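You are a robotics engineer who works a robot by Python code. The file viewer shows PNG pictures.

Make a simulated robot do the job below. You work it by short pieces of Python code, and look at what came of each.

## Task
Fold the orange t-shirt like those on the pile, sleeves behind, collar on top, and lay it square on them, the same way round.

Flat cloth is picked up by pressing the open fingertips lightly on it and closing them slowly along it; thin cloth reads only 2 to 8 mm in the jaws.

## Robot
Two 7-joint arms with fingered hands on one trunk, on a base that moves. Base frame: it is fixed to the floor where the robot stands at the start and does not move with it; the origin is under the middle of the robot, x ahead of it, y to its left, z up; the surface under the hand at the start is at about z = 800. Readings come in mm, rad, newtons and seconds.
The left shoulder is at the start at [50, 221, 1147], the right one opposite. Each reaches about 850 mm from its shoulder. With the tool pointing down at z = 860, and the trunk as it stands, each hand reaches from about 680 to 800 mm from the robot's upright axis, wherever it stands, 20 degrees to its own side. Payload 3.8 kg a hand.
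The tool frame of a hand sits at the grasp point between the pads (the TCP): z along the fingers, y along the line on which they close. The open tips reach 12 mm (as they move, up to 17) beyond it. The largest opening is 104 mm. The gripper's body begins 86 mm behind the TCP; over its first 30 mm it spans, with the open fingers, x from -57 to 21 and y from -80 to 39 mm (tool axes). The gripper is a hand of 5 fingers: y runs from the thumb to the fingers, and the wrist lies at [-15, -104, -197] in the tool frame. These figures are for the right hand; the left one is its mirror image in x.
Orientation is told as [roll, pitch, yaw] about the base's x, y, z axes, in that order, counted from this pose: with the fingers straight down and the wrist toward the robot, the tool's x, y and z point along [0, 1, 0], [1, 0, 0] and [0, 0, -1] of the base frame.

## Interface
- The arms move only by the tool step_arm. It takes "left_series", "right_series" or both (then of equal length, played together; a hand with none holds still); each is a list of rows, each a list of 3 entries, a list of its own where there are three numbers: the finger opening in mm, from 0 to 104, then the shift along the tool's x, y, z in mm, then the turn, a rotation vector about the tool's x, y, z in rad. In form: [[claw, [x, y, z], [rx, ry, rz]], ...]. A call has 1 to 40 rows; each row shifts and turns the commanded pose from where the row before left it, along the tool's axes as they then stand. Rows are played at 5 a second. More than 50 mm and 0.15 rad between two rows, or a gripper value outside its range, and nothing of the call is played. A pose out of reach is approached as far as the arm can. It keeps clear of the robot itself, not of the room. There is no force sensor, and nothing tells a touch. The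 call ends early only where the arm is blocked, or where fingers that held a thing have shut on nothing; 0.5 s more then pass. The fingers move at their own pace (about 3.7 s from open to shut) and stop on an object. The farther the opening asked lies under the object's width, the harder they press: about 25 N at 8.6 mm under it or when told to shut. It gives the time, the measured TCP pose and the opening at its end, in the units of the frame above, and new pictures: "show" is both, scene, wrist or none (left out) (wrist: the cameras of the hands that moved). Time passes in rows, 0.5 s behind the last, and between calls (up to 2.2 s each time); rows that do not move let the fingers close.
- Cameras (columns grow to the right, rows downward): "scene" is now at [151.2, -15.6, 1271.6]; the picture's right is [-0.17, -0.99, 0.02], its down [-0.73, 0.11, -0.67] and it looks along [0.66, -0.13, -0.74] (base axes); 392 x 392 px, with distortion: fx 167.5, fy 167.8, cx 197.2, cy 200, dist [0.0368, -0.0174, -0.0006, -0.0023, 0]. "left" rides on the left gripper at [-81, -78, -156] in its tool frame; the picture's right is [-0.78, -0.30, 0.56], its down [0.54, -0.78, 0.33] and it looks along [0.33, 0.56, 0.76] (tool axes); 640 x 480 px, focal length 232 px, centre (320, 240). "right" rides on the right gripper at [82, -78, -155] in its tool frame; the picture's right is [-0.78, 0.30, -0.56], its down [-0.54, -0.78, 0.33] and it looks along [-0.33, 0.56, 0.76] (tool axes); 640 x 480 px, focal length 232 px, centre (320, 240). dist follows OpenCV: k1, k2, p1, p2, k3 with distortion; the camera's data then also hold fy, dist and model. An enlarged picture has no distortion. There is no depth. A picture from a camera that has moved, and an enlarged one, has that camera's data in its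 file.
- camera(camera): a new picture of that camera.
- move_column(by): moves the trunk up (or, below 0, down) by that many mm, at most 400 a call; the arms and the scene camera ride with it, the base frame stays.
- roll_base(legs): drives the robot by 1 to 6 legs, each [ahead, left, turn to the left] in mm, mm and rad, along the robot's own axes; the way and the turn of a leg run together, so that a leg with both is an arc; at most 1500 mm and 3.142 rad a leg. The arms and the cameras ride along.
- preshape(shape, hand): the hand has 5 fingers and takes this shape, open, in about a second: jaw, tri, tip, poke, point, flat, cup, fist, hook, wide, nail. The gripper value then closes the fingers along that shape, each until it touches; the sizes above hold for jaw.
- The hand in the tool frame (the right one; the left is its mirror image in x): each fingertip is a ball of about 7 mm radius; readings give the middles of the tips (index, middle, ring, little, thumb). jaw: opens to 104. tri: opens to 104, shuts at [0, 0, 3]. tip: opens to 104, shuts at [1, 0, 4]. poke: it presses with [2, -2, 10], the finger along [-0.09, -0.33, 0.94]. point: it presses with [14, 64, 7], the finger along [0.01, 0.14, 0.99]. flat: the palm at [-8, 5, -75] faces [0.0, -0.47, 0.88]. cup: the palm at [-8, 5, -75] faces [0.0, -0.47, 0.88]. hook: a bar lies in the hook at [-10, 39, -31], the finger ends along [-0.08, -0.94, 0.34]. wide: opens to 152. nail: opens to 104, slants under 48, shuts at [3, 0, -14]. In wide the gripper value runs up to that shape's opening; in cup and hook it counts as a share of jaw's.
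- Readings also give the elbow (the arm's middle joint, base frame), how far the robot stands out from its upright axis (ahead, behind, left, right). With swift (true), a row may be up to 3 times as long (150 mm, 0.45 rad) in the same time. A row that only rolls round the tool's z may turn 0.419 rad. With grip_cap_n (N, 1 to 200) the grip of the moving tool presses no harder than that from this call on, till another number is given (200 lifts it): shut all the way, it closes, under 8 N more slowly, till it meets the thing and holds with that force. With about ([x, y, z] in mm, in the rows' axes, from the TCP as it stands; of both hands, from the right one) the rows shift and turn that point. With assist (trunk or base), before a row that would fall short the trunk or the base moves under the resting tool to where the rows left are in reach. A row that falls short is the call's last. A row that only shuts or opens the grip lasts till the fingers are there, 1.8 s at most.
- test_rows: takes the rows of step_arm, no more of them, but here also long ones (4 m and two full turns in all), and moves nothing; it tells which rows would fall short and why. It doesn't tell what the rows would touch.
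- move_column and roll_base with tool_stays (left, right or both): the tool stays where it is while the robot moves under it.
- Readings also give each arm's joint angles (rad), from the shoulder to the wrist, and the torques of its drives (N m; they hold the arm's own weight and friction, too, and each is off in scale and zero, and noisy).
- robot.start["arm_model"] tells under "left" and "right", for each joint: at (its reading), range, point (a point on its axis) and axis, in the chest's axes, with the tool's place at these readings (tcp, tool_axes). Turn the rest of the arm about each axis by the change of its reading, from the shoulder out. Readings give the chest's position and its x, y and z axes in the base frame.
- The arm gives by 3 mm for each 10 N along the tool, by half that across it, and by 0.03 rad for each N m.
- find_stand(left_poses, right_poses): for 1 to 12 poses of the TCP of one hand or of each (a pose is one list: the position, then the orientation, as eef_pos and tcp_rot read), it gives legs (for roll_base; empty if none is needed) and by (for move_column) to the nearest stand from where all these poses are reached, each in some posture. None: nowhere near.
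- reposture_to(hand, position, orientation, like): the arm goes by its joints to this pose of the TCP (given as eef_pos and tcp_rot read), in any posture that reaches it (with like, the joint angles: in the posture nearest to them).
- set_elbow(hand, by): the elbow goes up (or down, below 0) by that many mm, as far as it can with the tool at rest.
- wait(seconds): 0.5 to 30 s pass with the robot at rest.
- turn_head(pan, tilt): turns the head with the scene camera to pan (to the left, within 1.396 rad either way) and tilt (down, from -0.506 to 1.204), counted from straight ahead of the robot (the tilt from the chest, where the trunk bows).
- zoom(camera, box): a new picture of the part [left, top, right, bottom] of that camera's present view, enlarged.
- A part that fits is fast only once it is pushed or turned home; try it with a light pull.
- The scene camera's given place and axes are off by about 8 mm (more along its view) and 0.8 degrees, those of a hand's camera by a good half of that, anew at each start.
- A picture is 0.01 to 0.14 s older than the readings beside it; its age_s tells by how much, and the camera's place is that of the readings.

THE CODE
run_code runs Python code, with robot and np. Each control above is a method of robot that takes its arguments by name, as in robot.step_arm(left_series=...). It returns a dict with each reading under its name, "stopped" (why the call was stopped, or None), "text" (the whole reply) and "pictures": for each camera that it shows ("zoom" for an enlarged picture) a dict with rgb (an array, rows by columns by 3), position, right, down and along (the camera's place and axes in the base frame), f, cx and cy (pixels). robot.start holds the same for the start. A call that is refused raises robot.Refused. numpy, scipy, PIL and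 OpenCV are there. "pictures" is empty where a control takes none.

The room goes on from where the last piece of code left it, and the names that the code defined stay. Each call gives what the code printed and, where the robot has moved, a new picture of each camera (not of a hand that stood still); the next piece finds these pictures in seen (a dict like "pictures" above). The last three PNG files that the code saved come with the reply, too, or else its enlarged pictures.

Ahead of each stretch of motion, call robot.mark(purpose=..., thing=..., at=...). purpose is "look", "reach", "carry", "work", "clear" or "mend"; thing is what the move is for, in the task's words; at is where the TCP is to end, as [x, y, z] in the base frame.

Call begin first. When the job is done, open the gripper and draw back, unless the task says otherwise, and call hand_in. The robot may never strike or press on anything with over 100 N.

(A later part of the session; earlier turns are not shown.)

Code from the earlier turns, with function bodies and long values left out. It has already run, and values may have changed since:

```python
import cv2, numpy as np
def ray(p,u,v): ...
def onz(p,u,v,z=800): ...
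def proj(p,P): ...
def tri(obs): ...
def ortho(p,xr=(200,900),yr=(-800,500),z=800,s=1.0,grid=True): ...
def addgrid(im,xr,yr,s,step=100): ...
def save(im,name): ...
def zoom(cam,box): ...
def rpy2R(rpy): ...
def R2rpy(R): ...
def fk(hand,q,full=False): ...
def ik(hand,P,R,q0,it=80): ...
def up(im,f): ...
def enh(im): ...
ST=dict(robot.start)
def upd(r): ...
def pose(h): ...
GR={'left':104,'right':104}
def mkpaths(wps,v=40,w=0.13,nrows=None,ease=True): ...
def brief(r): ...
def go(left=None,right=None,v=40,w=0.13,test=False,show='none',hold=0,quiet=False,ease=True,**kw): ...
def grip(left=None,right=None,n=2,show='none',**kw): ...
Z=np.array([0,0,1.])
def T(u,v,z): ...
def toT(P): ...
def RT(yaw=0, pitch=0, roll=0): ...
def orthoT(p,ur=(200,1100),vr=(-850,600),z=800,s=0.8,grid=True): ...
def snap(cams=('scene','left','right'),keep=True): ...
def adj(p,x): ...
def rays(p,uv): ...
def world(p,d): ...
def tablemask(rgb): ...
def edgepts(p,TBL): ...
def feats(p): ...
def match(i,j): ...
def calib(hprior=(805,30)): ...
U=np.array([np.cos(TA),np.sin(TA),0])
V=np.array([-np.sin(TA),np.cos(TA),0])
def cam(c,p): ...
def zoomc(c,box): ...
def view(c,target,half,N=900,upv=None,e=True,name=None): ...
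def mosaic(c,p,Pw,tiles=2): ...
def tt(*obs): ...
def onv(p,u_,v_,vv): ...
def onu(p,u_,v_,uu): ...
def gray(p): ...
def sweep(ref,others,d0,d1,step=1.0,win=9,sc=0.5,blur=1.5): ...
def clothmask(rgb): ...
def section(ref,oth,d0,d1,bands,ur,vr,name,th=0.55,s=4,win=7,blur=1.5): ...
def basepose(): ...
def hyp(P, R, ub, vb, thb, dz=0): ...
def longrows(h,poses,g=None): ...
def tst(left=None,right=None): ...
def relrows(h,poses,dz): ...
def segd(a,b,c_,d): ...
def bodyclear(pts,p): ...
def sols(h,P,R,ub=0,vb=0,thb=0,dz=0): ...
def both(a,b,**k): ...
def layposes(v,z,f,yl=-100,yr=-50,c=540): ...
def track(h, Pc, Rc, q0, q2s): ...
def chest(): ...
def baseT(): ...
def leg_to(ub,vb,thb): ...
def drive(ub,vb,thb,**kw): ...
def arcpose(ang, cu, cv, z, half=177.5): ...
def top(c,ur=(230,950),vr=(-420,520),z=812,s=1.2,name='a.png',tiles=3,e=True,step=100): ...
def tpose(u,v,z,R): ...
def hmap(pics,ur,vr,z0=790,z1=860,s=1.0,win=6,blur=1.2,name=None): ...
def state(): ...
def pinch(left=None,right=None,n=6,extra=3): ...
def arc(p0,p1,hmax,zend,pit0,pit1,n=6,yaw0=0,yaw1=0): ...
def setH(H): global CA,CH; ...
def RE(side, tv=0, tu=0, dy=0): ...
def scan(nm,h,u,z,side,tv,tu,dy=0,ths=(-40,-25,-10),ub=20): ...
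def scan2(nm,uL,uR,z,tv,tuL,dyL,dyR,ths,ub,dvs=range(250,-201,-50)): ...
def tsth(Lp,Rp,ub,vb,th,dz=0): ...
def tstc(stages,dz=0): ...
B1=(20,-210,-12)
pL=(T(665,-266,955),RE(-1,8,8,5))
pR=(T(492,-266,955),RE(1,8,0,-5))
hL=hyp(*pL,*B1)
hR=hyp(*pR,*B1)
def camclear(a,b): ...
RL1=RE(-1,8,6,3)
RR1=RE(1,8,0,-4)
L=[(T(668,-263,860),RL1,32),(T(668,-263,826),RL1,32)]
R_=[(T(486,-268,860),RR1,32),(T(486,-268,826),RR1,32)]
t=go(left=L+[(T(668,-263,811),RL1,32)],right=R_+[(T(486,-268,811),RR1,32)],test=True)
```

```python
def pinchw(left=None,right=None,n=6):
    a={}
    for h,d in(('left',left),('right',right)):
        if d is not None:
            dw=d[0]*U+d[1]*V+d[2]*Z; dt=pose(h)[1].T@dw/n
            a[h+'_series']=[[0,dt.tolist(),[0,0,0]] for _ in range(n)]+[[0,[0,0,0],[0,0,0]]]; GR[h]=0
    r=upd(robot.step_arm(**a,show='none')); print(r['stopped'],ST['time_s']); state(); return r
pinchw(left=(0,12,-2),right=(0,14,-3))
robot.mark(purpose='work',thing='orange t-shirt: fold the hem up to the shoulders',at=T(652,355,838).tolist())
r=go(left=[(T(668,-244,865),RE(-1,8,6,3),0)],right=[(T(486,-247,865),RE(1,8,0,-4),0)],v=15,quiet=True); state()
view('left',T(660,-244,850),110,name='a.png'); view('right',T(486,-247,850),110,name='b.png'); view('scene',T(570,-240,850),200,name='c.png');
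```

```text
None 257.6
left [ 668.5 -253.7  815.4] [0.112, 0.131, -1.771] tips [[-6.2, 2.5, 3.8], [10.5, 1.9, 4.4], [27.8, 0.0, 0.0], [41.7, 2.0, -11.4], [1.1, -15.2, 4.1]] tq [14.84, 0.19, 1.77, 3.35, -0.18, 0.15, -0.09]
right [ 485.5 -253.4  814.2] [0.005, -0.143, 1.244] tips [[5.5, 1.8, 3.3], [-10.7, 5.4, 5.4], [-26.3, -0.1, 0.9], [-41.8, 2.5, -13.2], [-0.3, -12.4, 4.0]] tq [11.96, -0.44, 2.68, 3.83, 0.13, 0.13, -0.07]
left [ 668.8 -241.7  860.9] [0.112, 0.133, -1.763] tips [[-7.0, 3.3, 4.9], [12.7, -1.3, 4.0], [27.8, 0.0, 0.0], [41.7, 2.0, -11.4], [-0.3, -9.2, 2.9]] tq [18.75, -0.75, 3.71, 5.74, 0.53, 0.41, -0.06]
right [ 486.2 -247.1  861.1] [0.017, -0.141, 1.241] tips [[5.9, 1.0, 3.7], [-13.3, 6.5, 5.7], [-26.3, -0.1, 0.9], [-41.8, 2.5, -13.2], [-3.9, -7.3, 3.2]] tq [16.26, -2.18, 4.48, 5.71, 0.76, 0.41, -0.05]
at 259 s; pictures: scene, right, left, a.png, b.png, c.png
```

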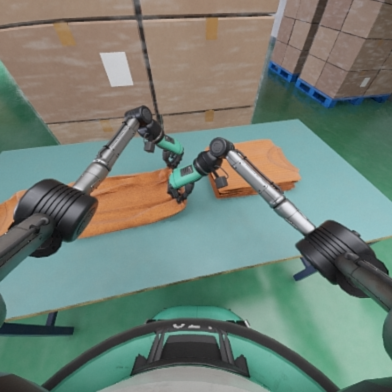

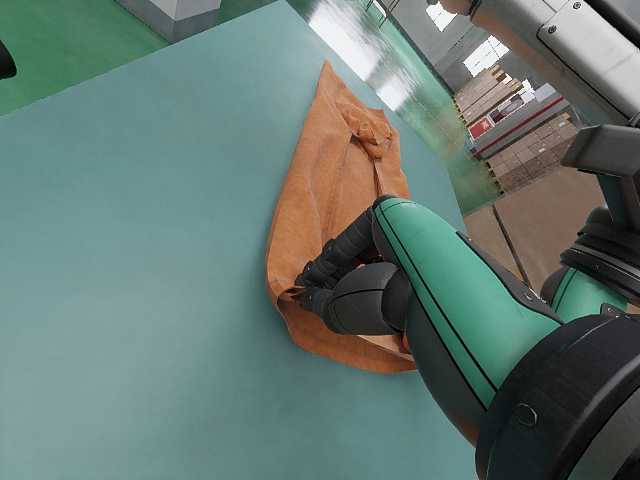

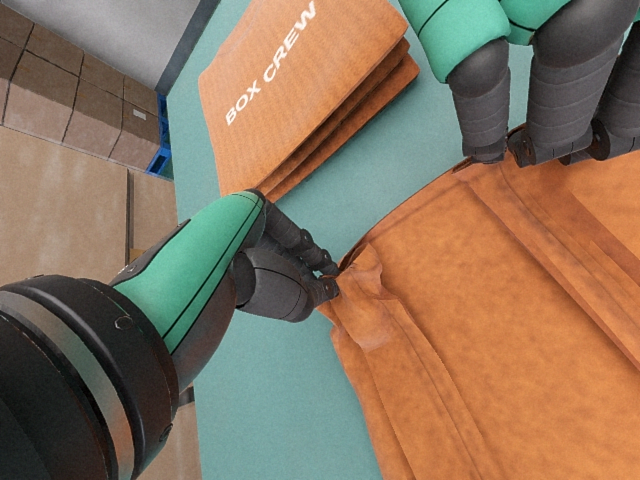

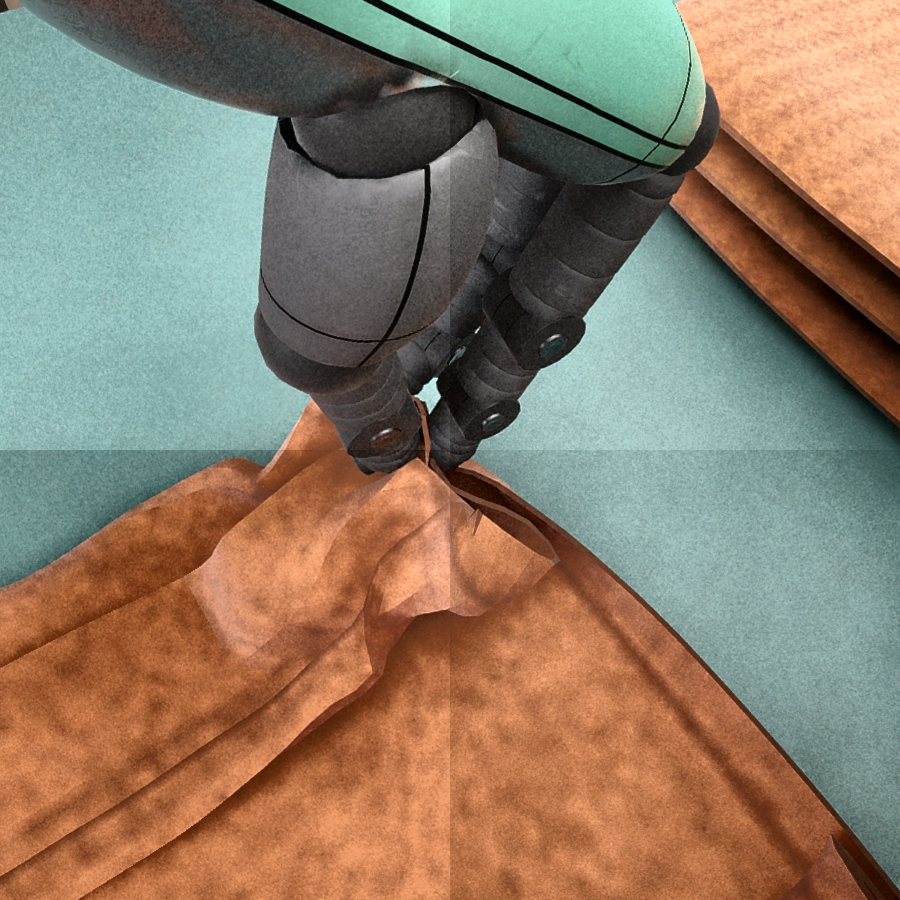

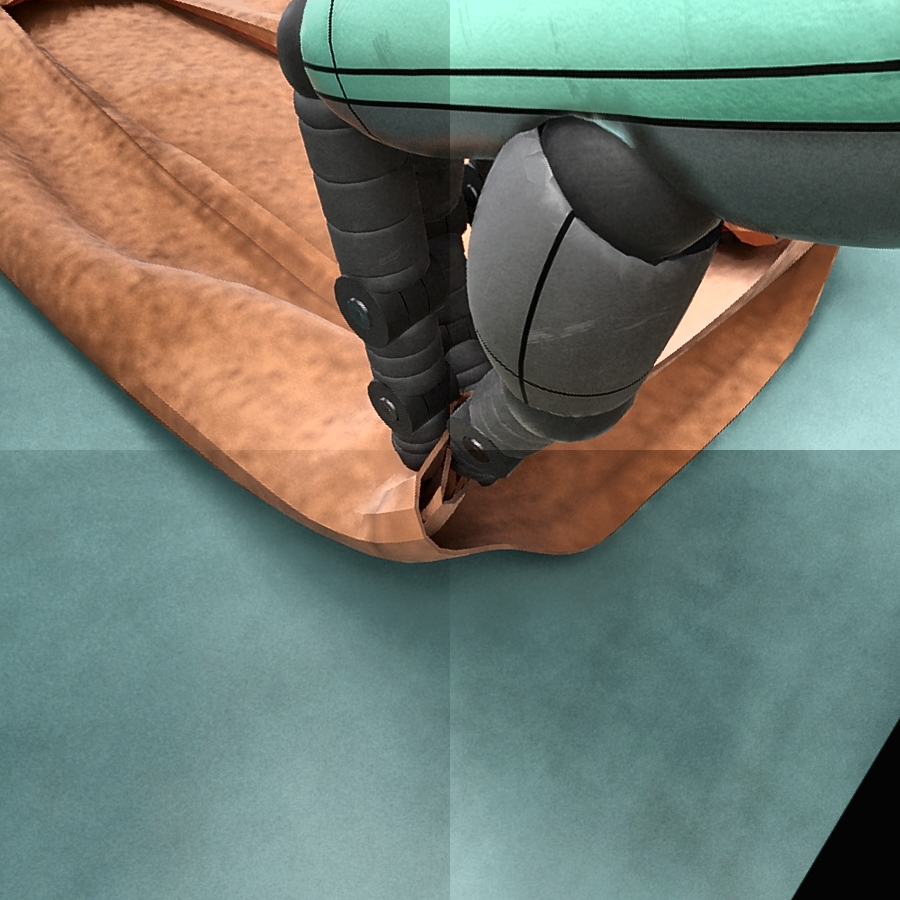

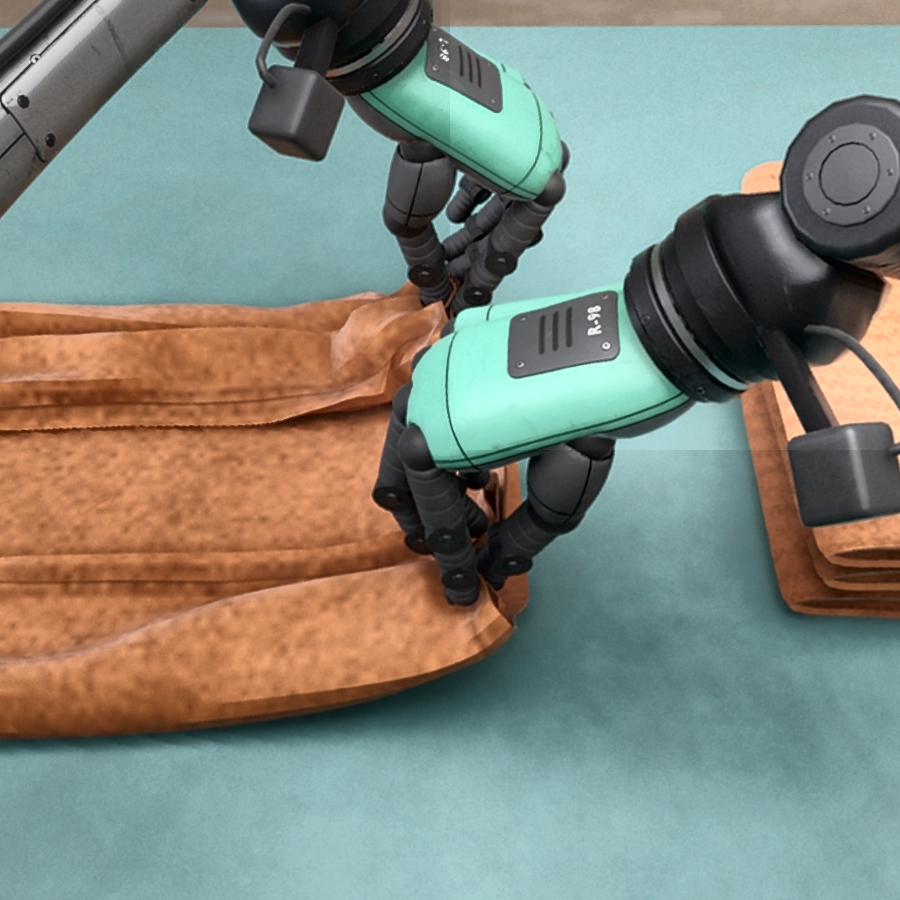

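```python
L=[(T(669,-228,915),RE(-1,2,7,4),0),(T(668,-180,975),RE(-1,-8,8,6),0)]
R_=[(T(483,-231,915),RE(1,2,0,-5),0),(T(481,-183,975),RE(1,-8,0,-8),0)]
r=go(left=L,right=R_,v=25); state()
view('left',T(600,-190,930),160,name='a.png'); view('right',T(540,-190,920),190,name='b.png'); view('scene',T(570,-100,880),300,name='c.png');
```

```text
t=261.1 stopped=None
 left T[667.0, -180.3, 974.9] rot [0.127, -0.15, -1.747] grip 0.0 q [1.01, 0.36, -0.3, 1.18, 1.16, -1.51, -1.05]
 right T[481.6, -183.0, 974.9] rot [-0.026, 0.138, 1.171] grip 0.0 q [1.13, 0.03, -0.92, 1.45, 1.13, -1.59, -0.52]
left [ 667.  -180.3  974.9] [0.127, -0.15, -1.747] tips [[-7.0, 3.3, 4.9], [12.7, -1.3, 4.0], [27.8, 0.0, 0.0], [41.7, 2.0, -11.4], [-0.3, -9.2, 2.9]] tq [18.22, 1.52, 4.1, 5.53, 0.76, 0.55, -0.03]
right [ 481.6 -183.   974.9] [-0.026, 0.138, 1.171] tips [[5.6, 1.6, 4.7], [-13.3, 6.5, 5.7], [-26.3, -0.1, 0.9], [-41.8, 2.5, -13.2], [-3.4, -5.0, 2.8]] tq [15.9, -2.93, 5.3, 4.72, 0.3, 0.48, 0.03]
at 261 s; pictures: scene, right, left, a.png, b.png, c.png
```

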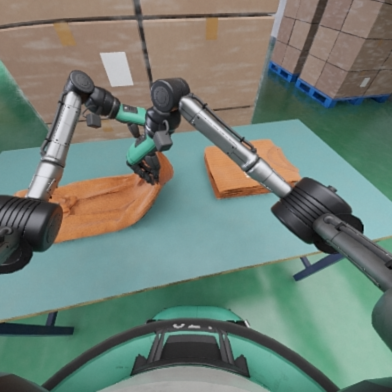

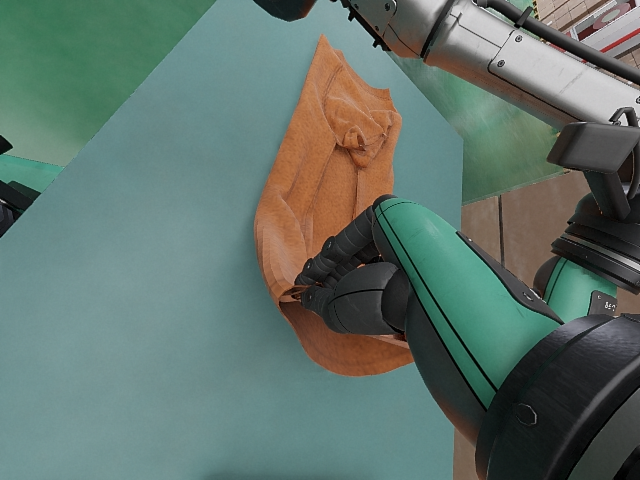

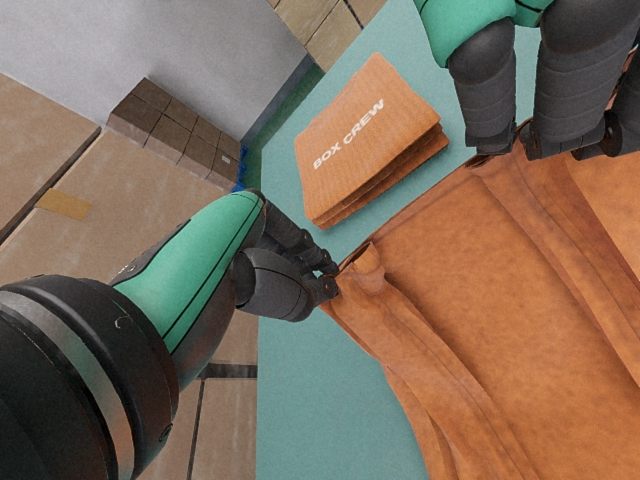

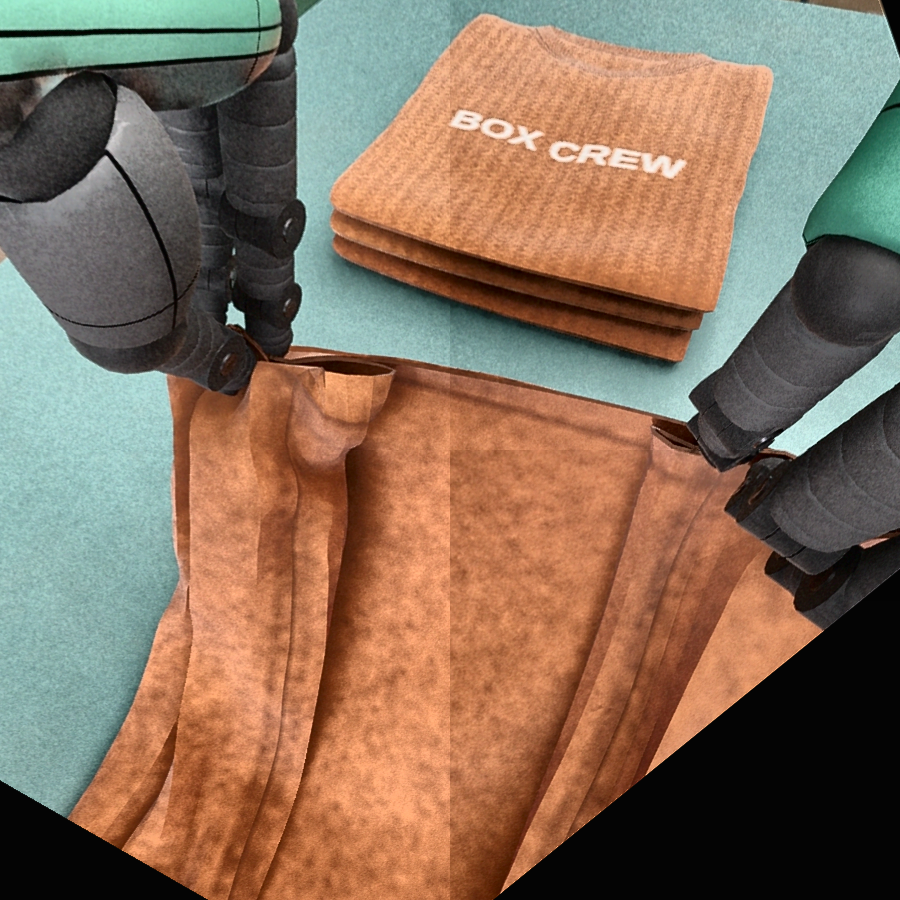

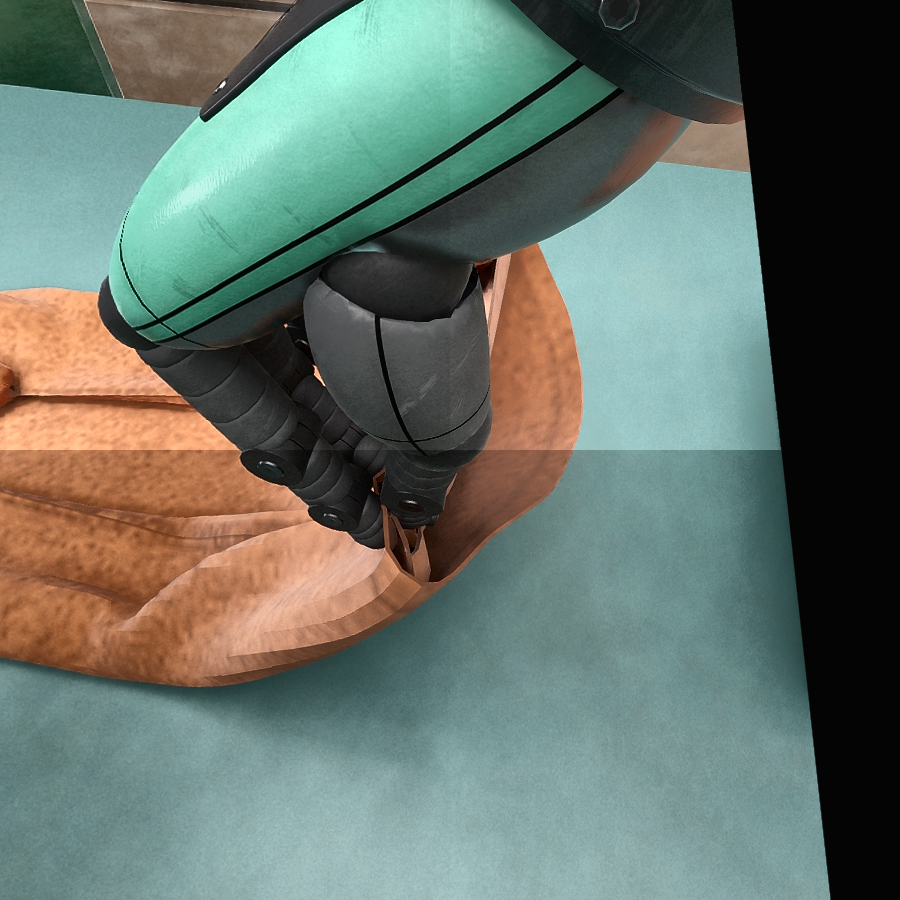

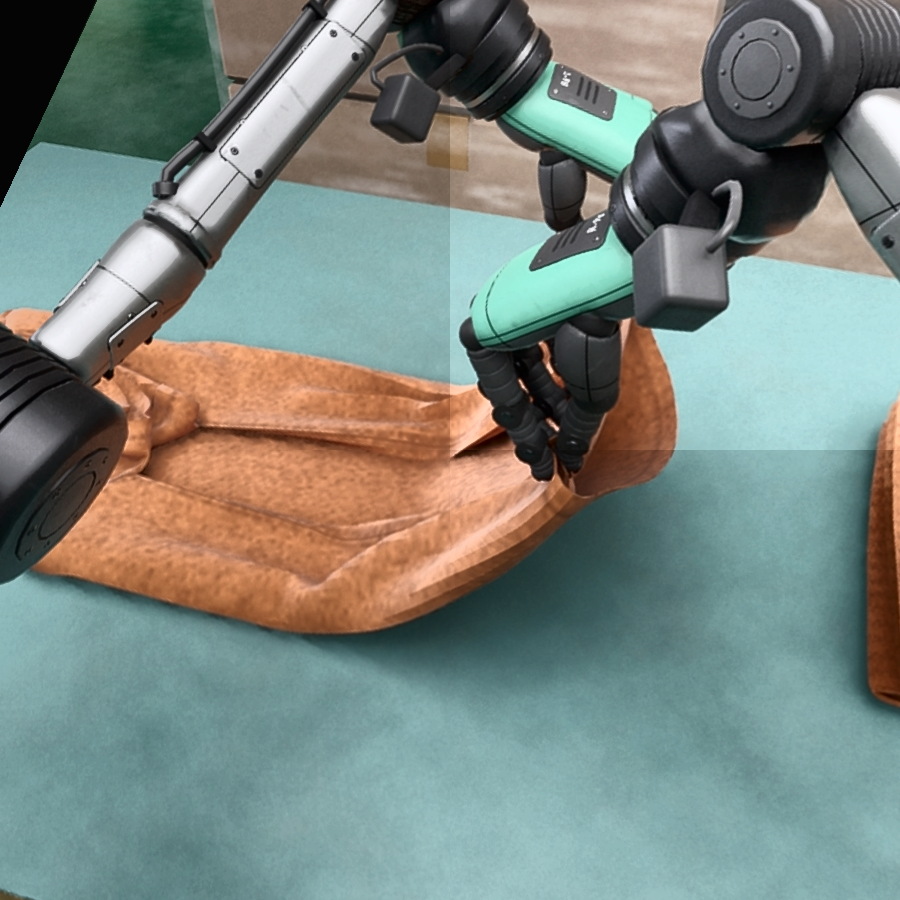

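```python
r=drive(3,250,-12); state()
view('left',T(570,250,880),200,name='a.png'); view('right',T(540,200,880),220,name='b.png'); view('scene',T(570,220,880),300,name='c.png');
```

```text
t=264.9 stopped=None
 left T[654.7, 271.0, 975.1] rot [0.127, -0.148, -1.752] grip 0.0 q [1.01, 0.36, -0.3, 1.18, 1.16, -1.51, -1.05]
 right T[469.2, 269.6, 974.5] rot [-0.025, 0.143, 1.157] grip 0.0 q [1.13, 0.03, -0.92, 1.45, 1.13, -1.59, -0.51]
base [3.0, 244.8, -12.3] [680.0, 380.0, 380.0, 350.0]
left [654.7 271.  975.1] [0.127, -0.148, -1.752] tips [[-7.0, 3.3, 4.9], [12.7, -1.3, 4.0], [27.8, 0.0, 0.0], [41.7, 2.0, -11.4], [-1.0, -9.2, 2.7]] tq [18.11, 1.69, 3.97, 5.68, 0.57, 0.53, 0.0]
right [469.2 269.6 974.5] [-0.025, 0.143, 1.157] tips [[5.6, 1.6, 4.7], [-13.3, 6.5, 5.7], [-26.3, -0.1, 0.9], [-41.8, 2.5, -13.2], [-3.4, -5.0, 2.8]] tq [16.06, -3.03, 5.25, 5.11, 0.33, 0.65, -0.02]
at 265 s; pictures: scene, right, left, a.png, b.png, c.png
```

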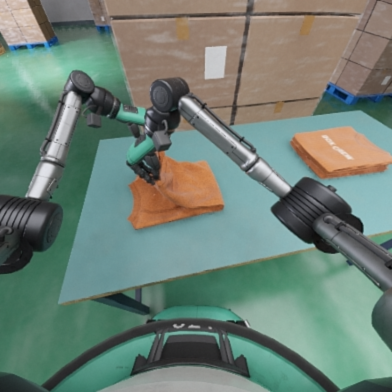

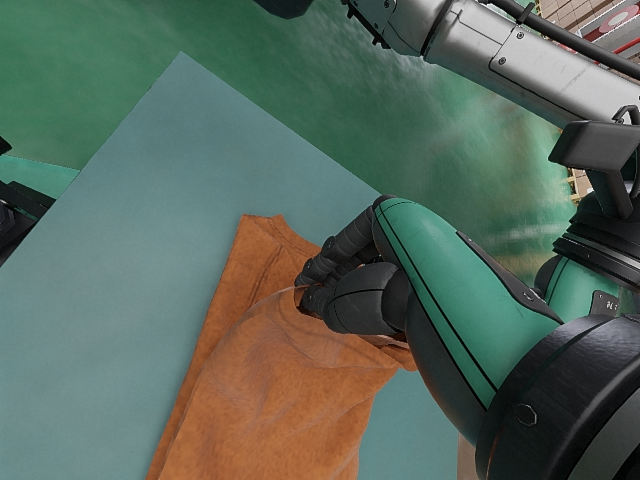

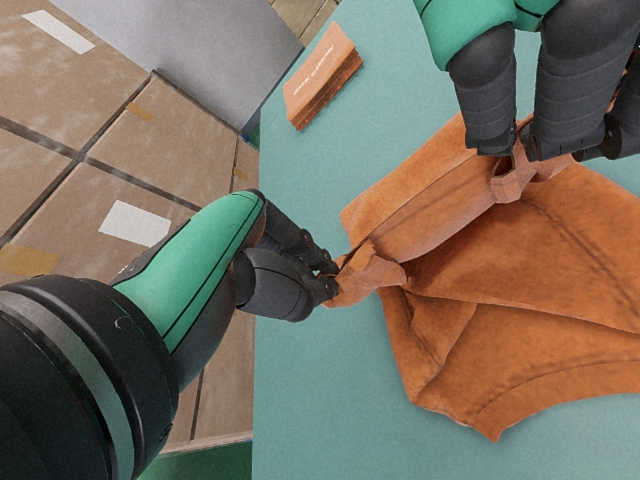

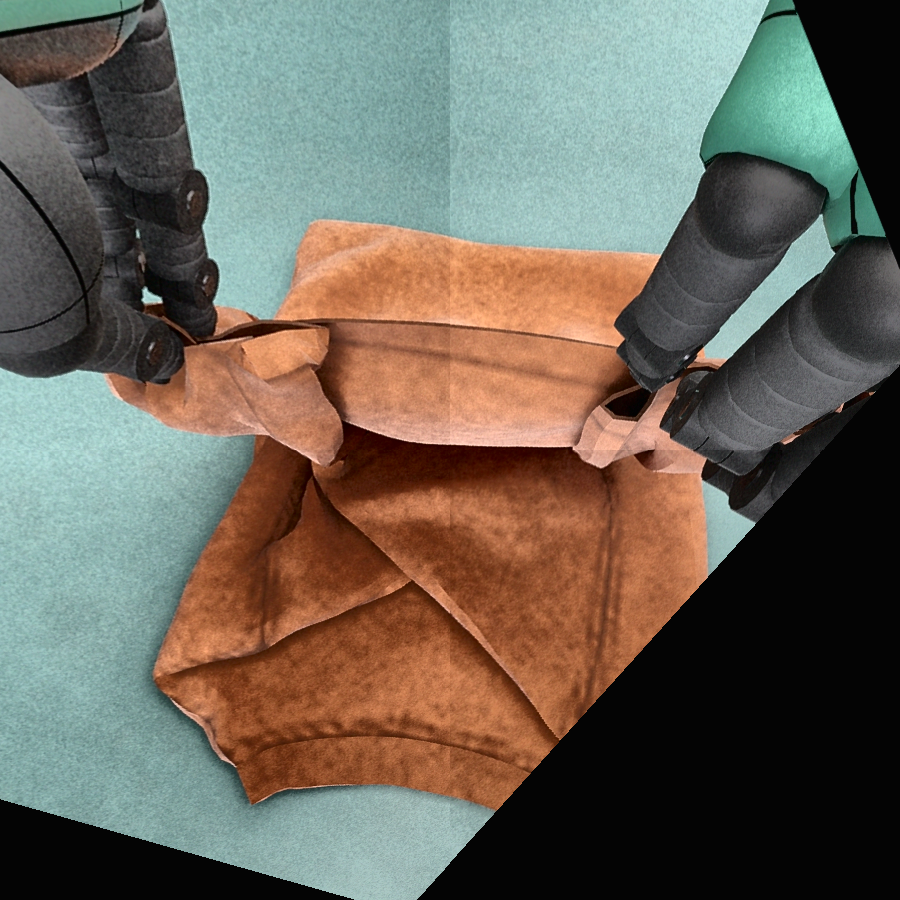

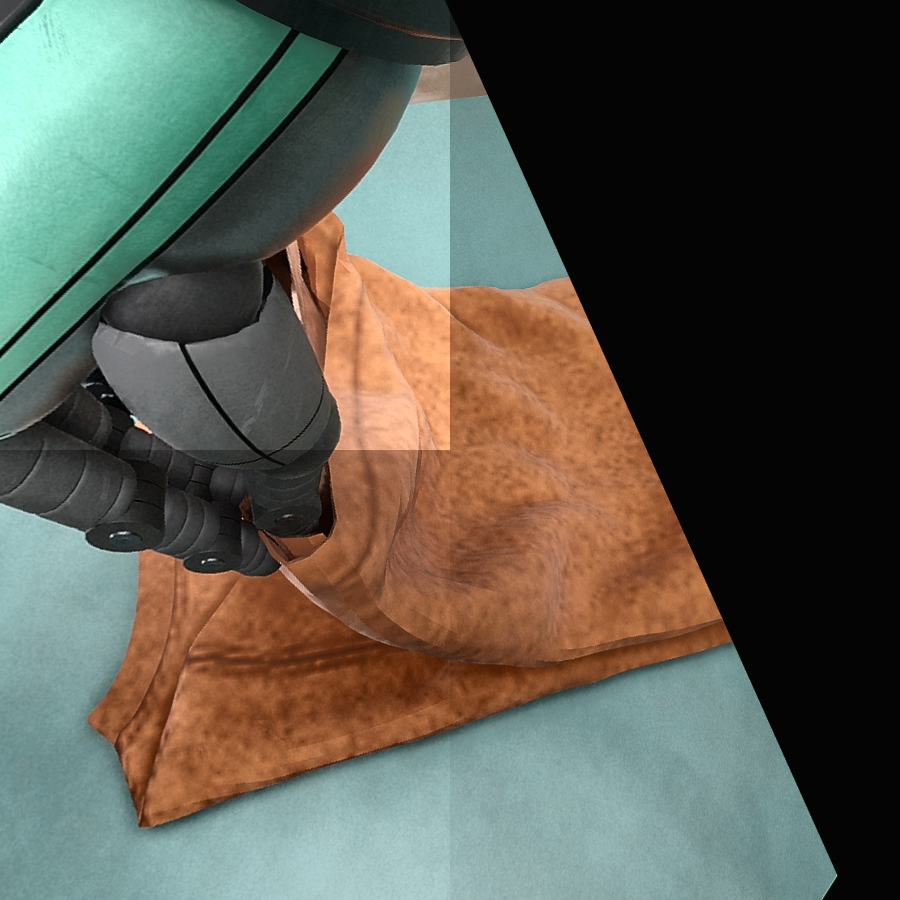

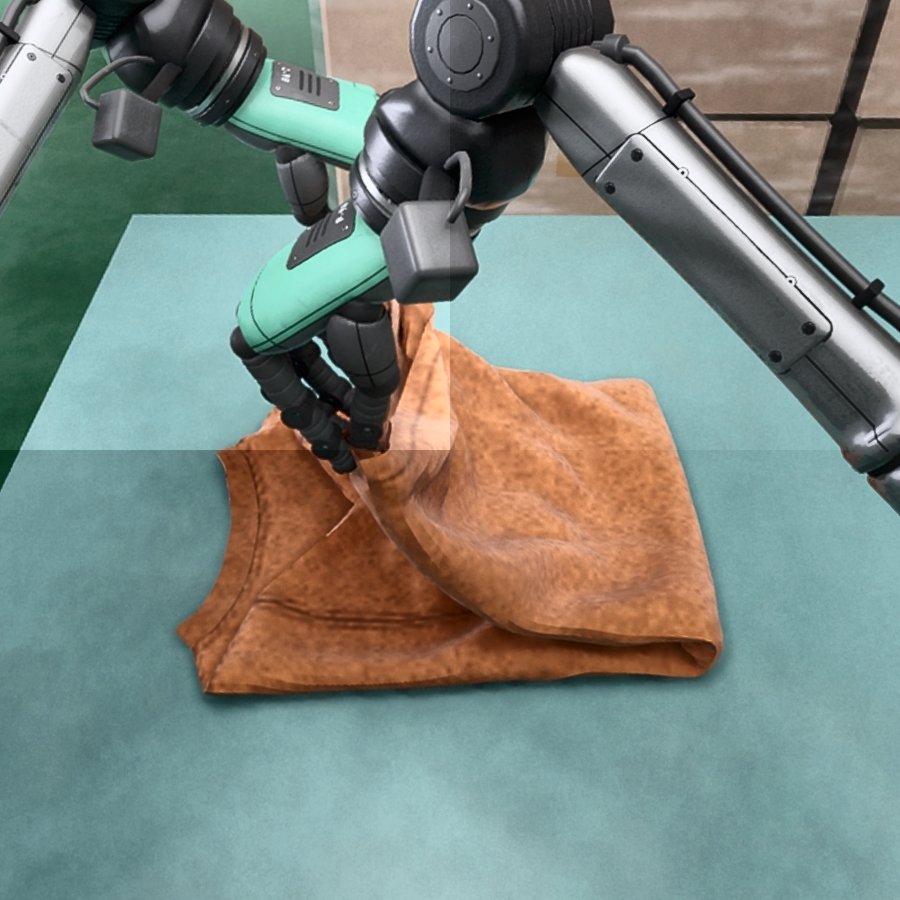

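```python
L=[(T(653,325,910),RE(-1,-18,9,8),0),(T(652,350,838),RE(-1,-25,9,8),0)]
R_=[(T(466,325,910),RE(1,-18,0,-12),0),(T(464,352,838),RE(1,-25,0,-14),0)]
print(camclear(L[-1][:2],R_[-1][:2]))
t=go(left=L,right=R_,v=22,test=True)
if 'every row is in reach' in t:
    r=go(left=L,right=R_,v=22); state()
    top('scene',(380,760),(-30,450),z=815,s=2.2,name='a.png',step=20,tiles=2)
    view('left',T(600,350,820),130,name='b.png'); view('right',T(480,330,820),150,name='c.png');
```

```text
(47, array([ -61.,   88., -141.]))
9 rows; [('every row is in reach', '')]
t=267.6 stopped=None
 left T[651.4, 350.3, 837.7] rot [0.107, -0.452, -1.751] grip 0.0 q [0.79, 0.39, -0.06, 0.85, 1.44, -1.41, -1.6]
 right T[463.5, 353.3, 838.4] rot [-0.111, 0.422, 1.043] grip 0.0 q [1.33, -0.27, -1.55, 1.0, 1.21, -1.24, -0.29]
left [651.4 350.3 837.7] [0.107, -0.452, -1.751] tips [[-6.3, 5.0, 5.4], [12.7, -1.3, 4.0], [27.8, 0.0, 0.0], [41.7, 2.0, -11.4], [-0.1, -8.4, 3.2]] tq [14.58, 3.8, 2.32, 6.24, 0.93, 0.13, 0.01]
right [463.5 353.3 838.4] [-0.111, 0.422, 1.043] tips [[5.6, 1.6, 4.7], [-13.3, 6.5, 5.7], [-26.3, -0.1, 0.9], [-41.8, 2.5, -13.2], [-3.4, -5.0, 2.8]] tq [15.41, -3.1, 5.72, 2.68, -0.03, 0.47, 0.05]
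at 268 s; pictures: scene, right, left, a.png, b.png, c.png
```

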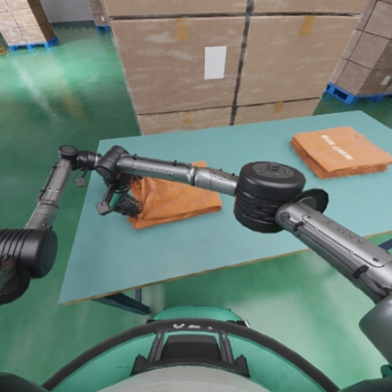

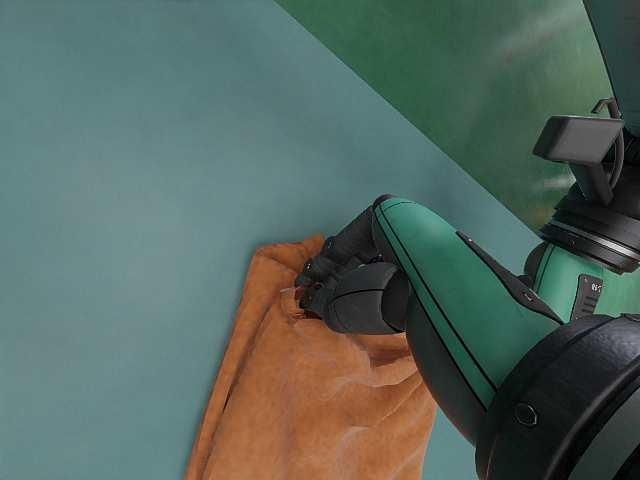

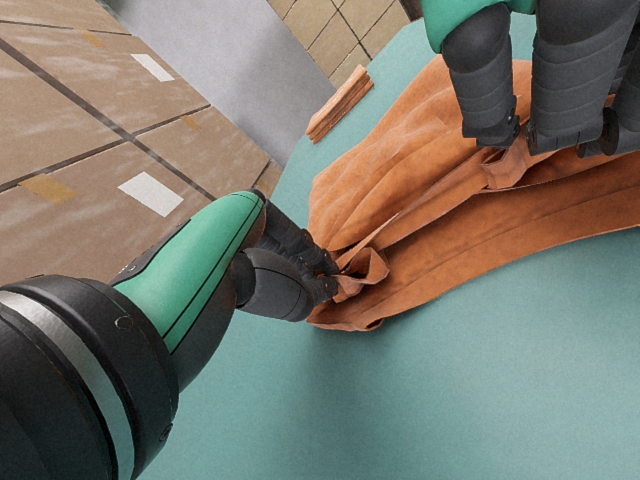

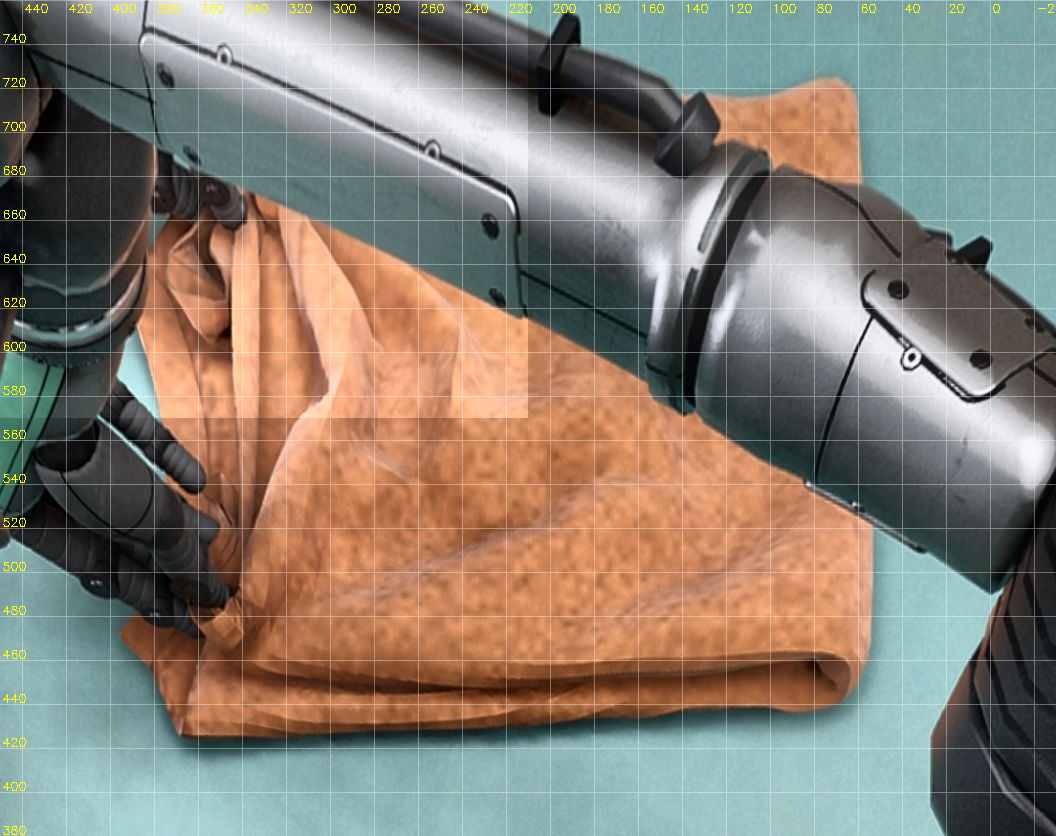

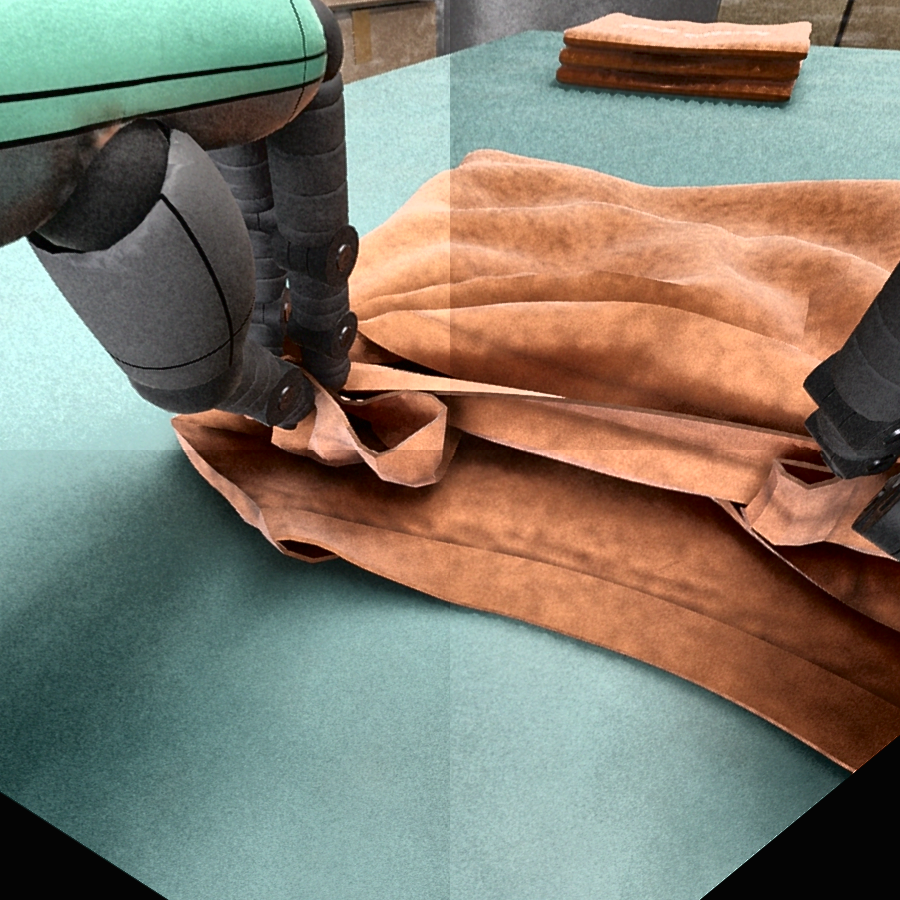

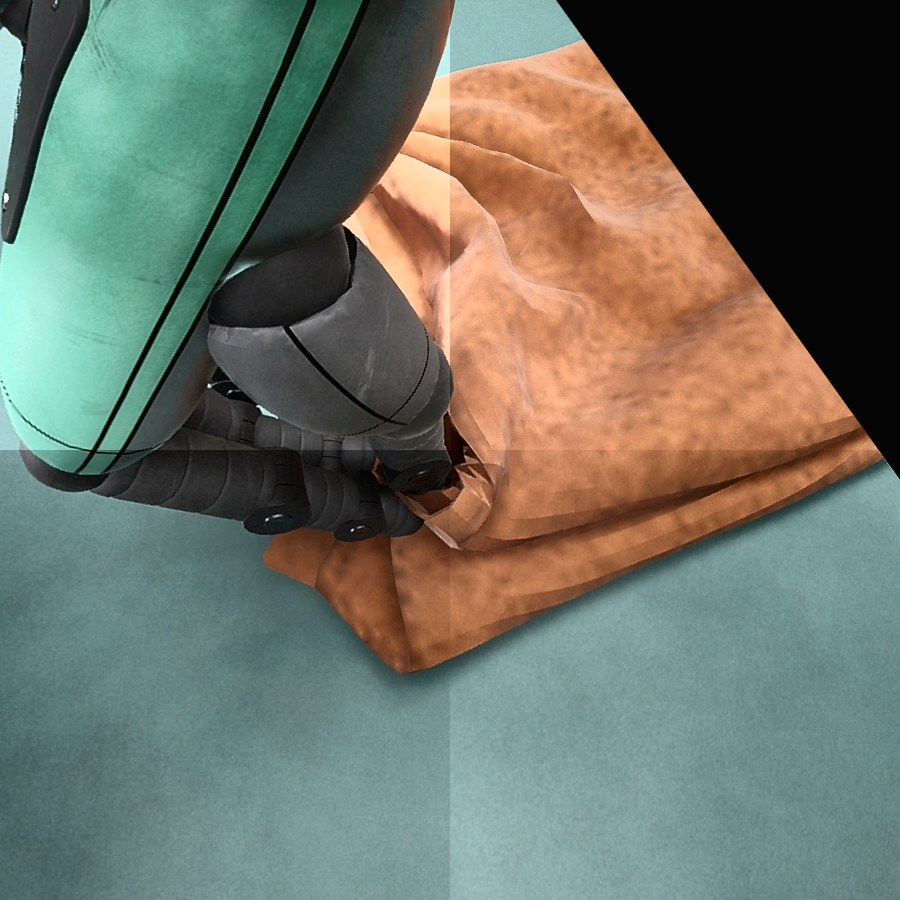

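```python
top('right',(380,760),(-30,450),z=825,s=2.2,name='a.png',step=20,tiles=2)
top('left',(380,760),(200,450),z=808,s=2.2,name='b.png',step=20,tiles=2)
view('scene',T(570,220,830),230,name='c.png');
```

```text
at 268 s; pictures: a.png, b.png, c.png
```

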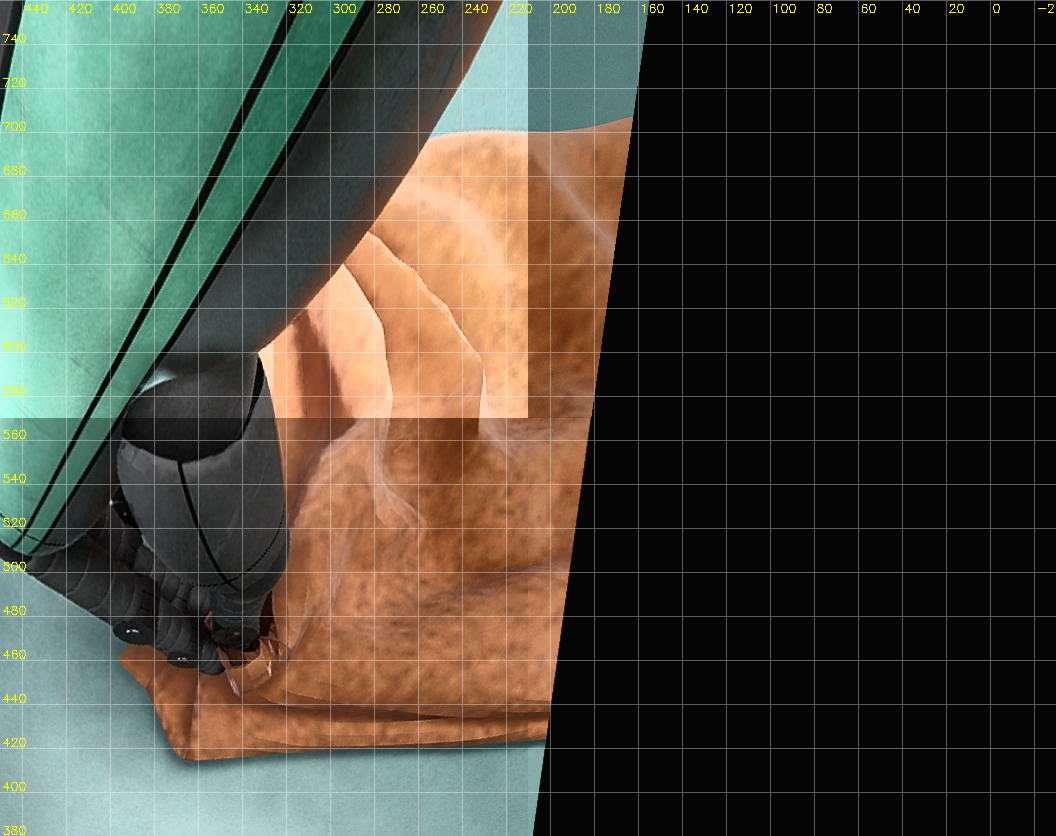

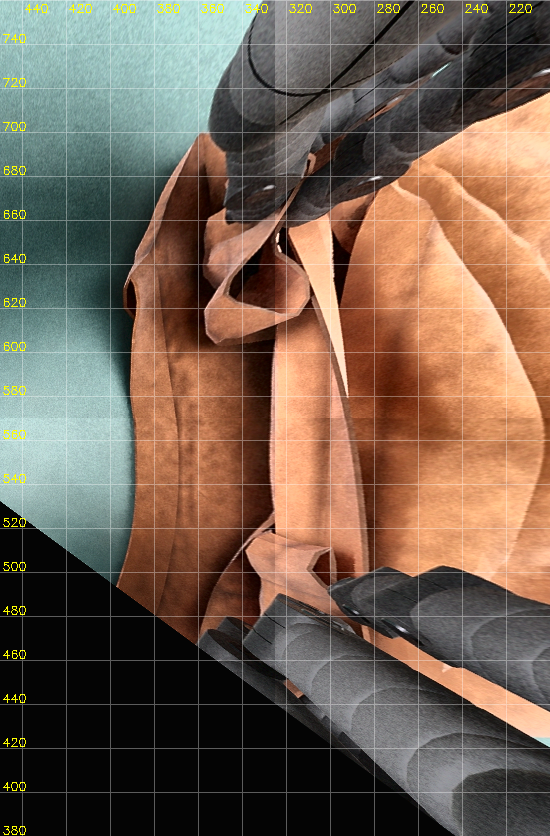

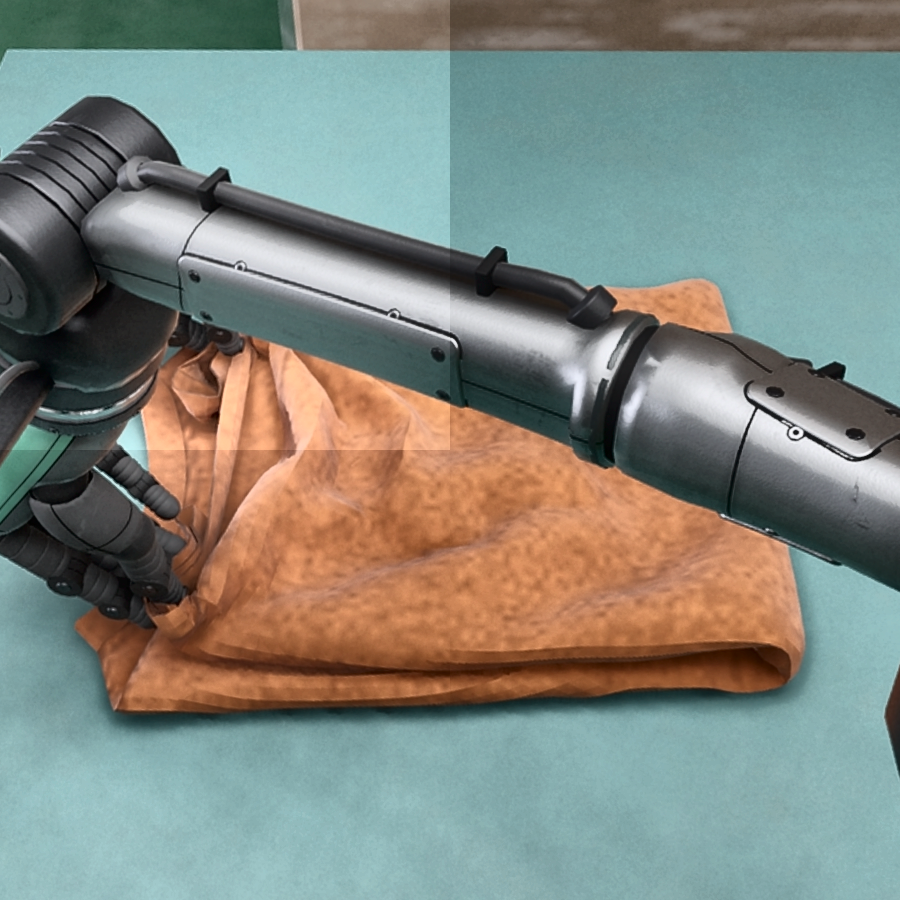

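```python
RL2=RE(-1,-25,9,8); RR2=RE(1,-25,0,-14)
r=go(left=[(T(654,358,832),RL2,0)],right=[(T(457,361,830),RR2,0)],v=10,quiet=True)
robot.mark(purpose='clear',thing='orange t-shirt: hem',at=T(660,385,885).tolist())
r=go(left=[(T(654,370,838),RL2,40)],right=[(T(457,373,836),RR2,40)],v=4,hold=1,quiet=True)
r=go(left=[(T(660,378,885),RE(-1,-12,8,6),48)],right=[(T(455,380,885),RE(1,-12,0,-8),48)],v=20); state()
view('scene',T(570,220,830),230,name='a.png');view('left',T(620,340,820),130,name='b.png'); view('right',T(480,330,820),150,name='c.png');
```

```text
t=271.2 stopped=None
 left T[659.7, 378.9, 885.2] rot [0.12, -0.222, -1.754] grip 47.2 q [0.86, 0.48, -0.16, 1.01, 1.3, -1.48, -1.4]
 right T[454.6, 379.1, 884.6] rot [-0.035, 0.215, 1.164] grip 46.4 q [1.39, -0.17, -1.51, 1.14, 1.4, -1.14, -0.38]
left [659.7 378.9 885.2] [0.12, -0.222, -1.754] tips [[-5.7, 30.8, 3.9], [11.2, 31.1, 4.1], [26.9, 32.3, 0.2], [43.3, 34.1, -11.8], [0.1, -31.6, 3.1]] tq [15.86, 3.41, 3.74, 6.08, 1.03, 0.28, -0.03]
right [454.6 379.1 884.6] [-0.035, 0.215, 1.164] tips [[5.2, 31.2, 4.2], [-10.6, 31.4, 4.7], [-27.2, 31.1, 0.1], [-41.5, 33.5, -11.8], [0.4, -32.4, 3.9]] tq [15.51, -3.1, 6.34, 2.08, 0.27, 0.51, -0.05]
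at 271 s; pictures: scene, right, left, a.png, b.png, c.png
```

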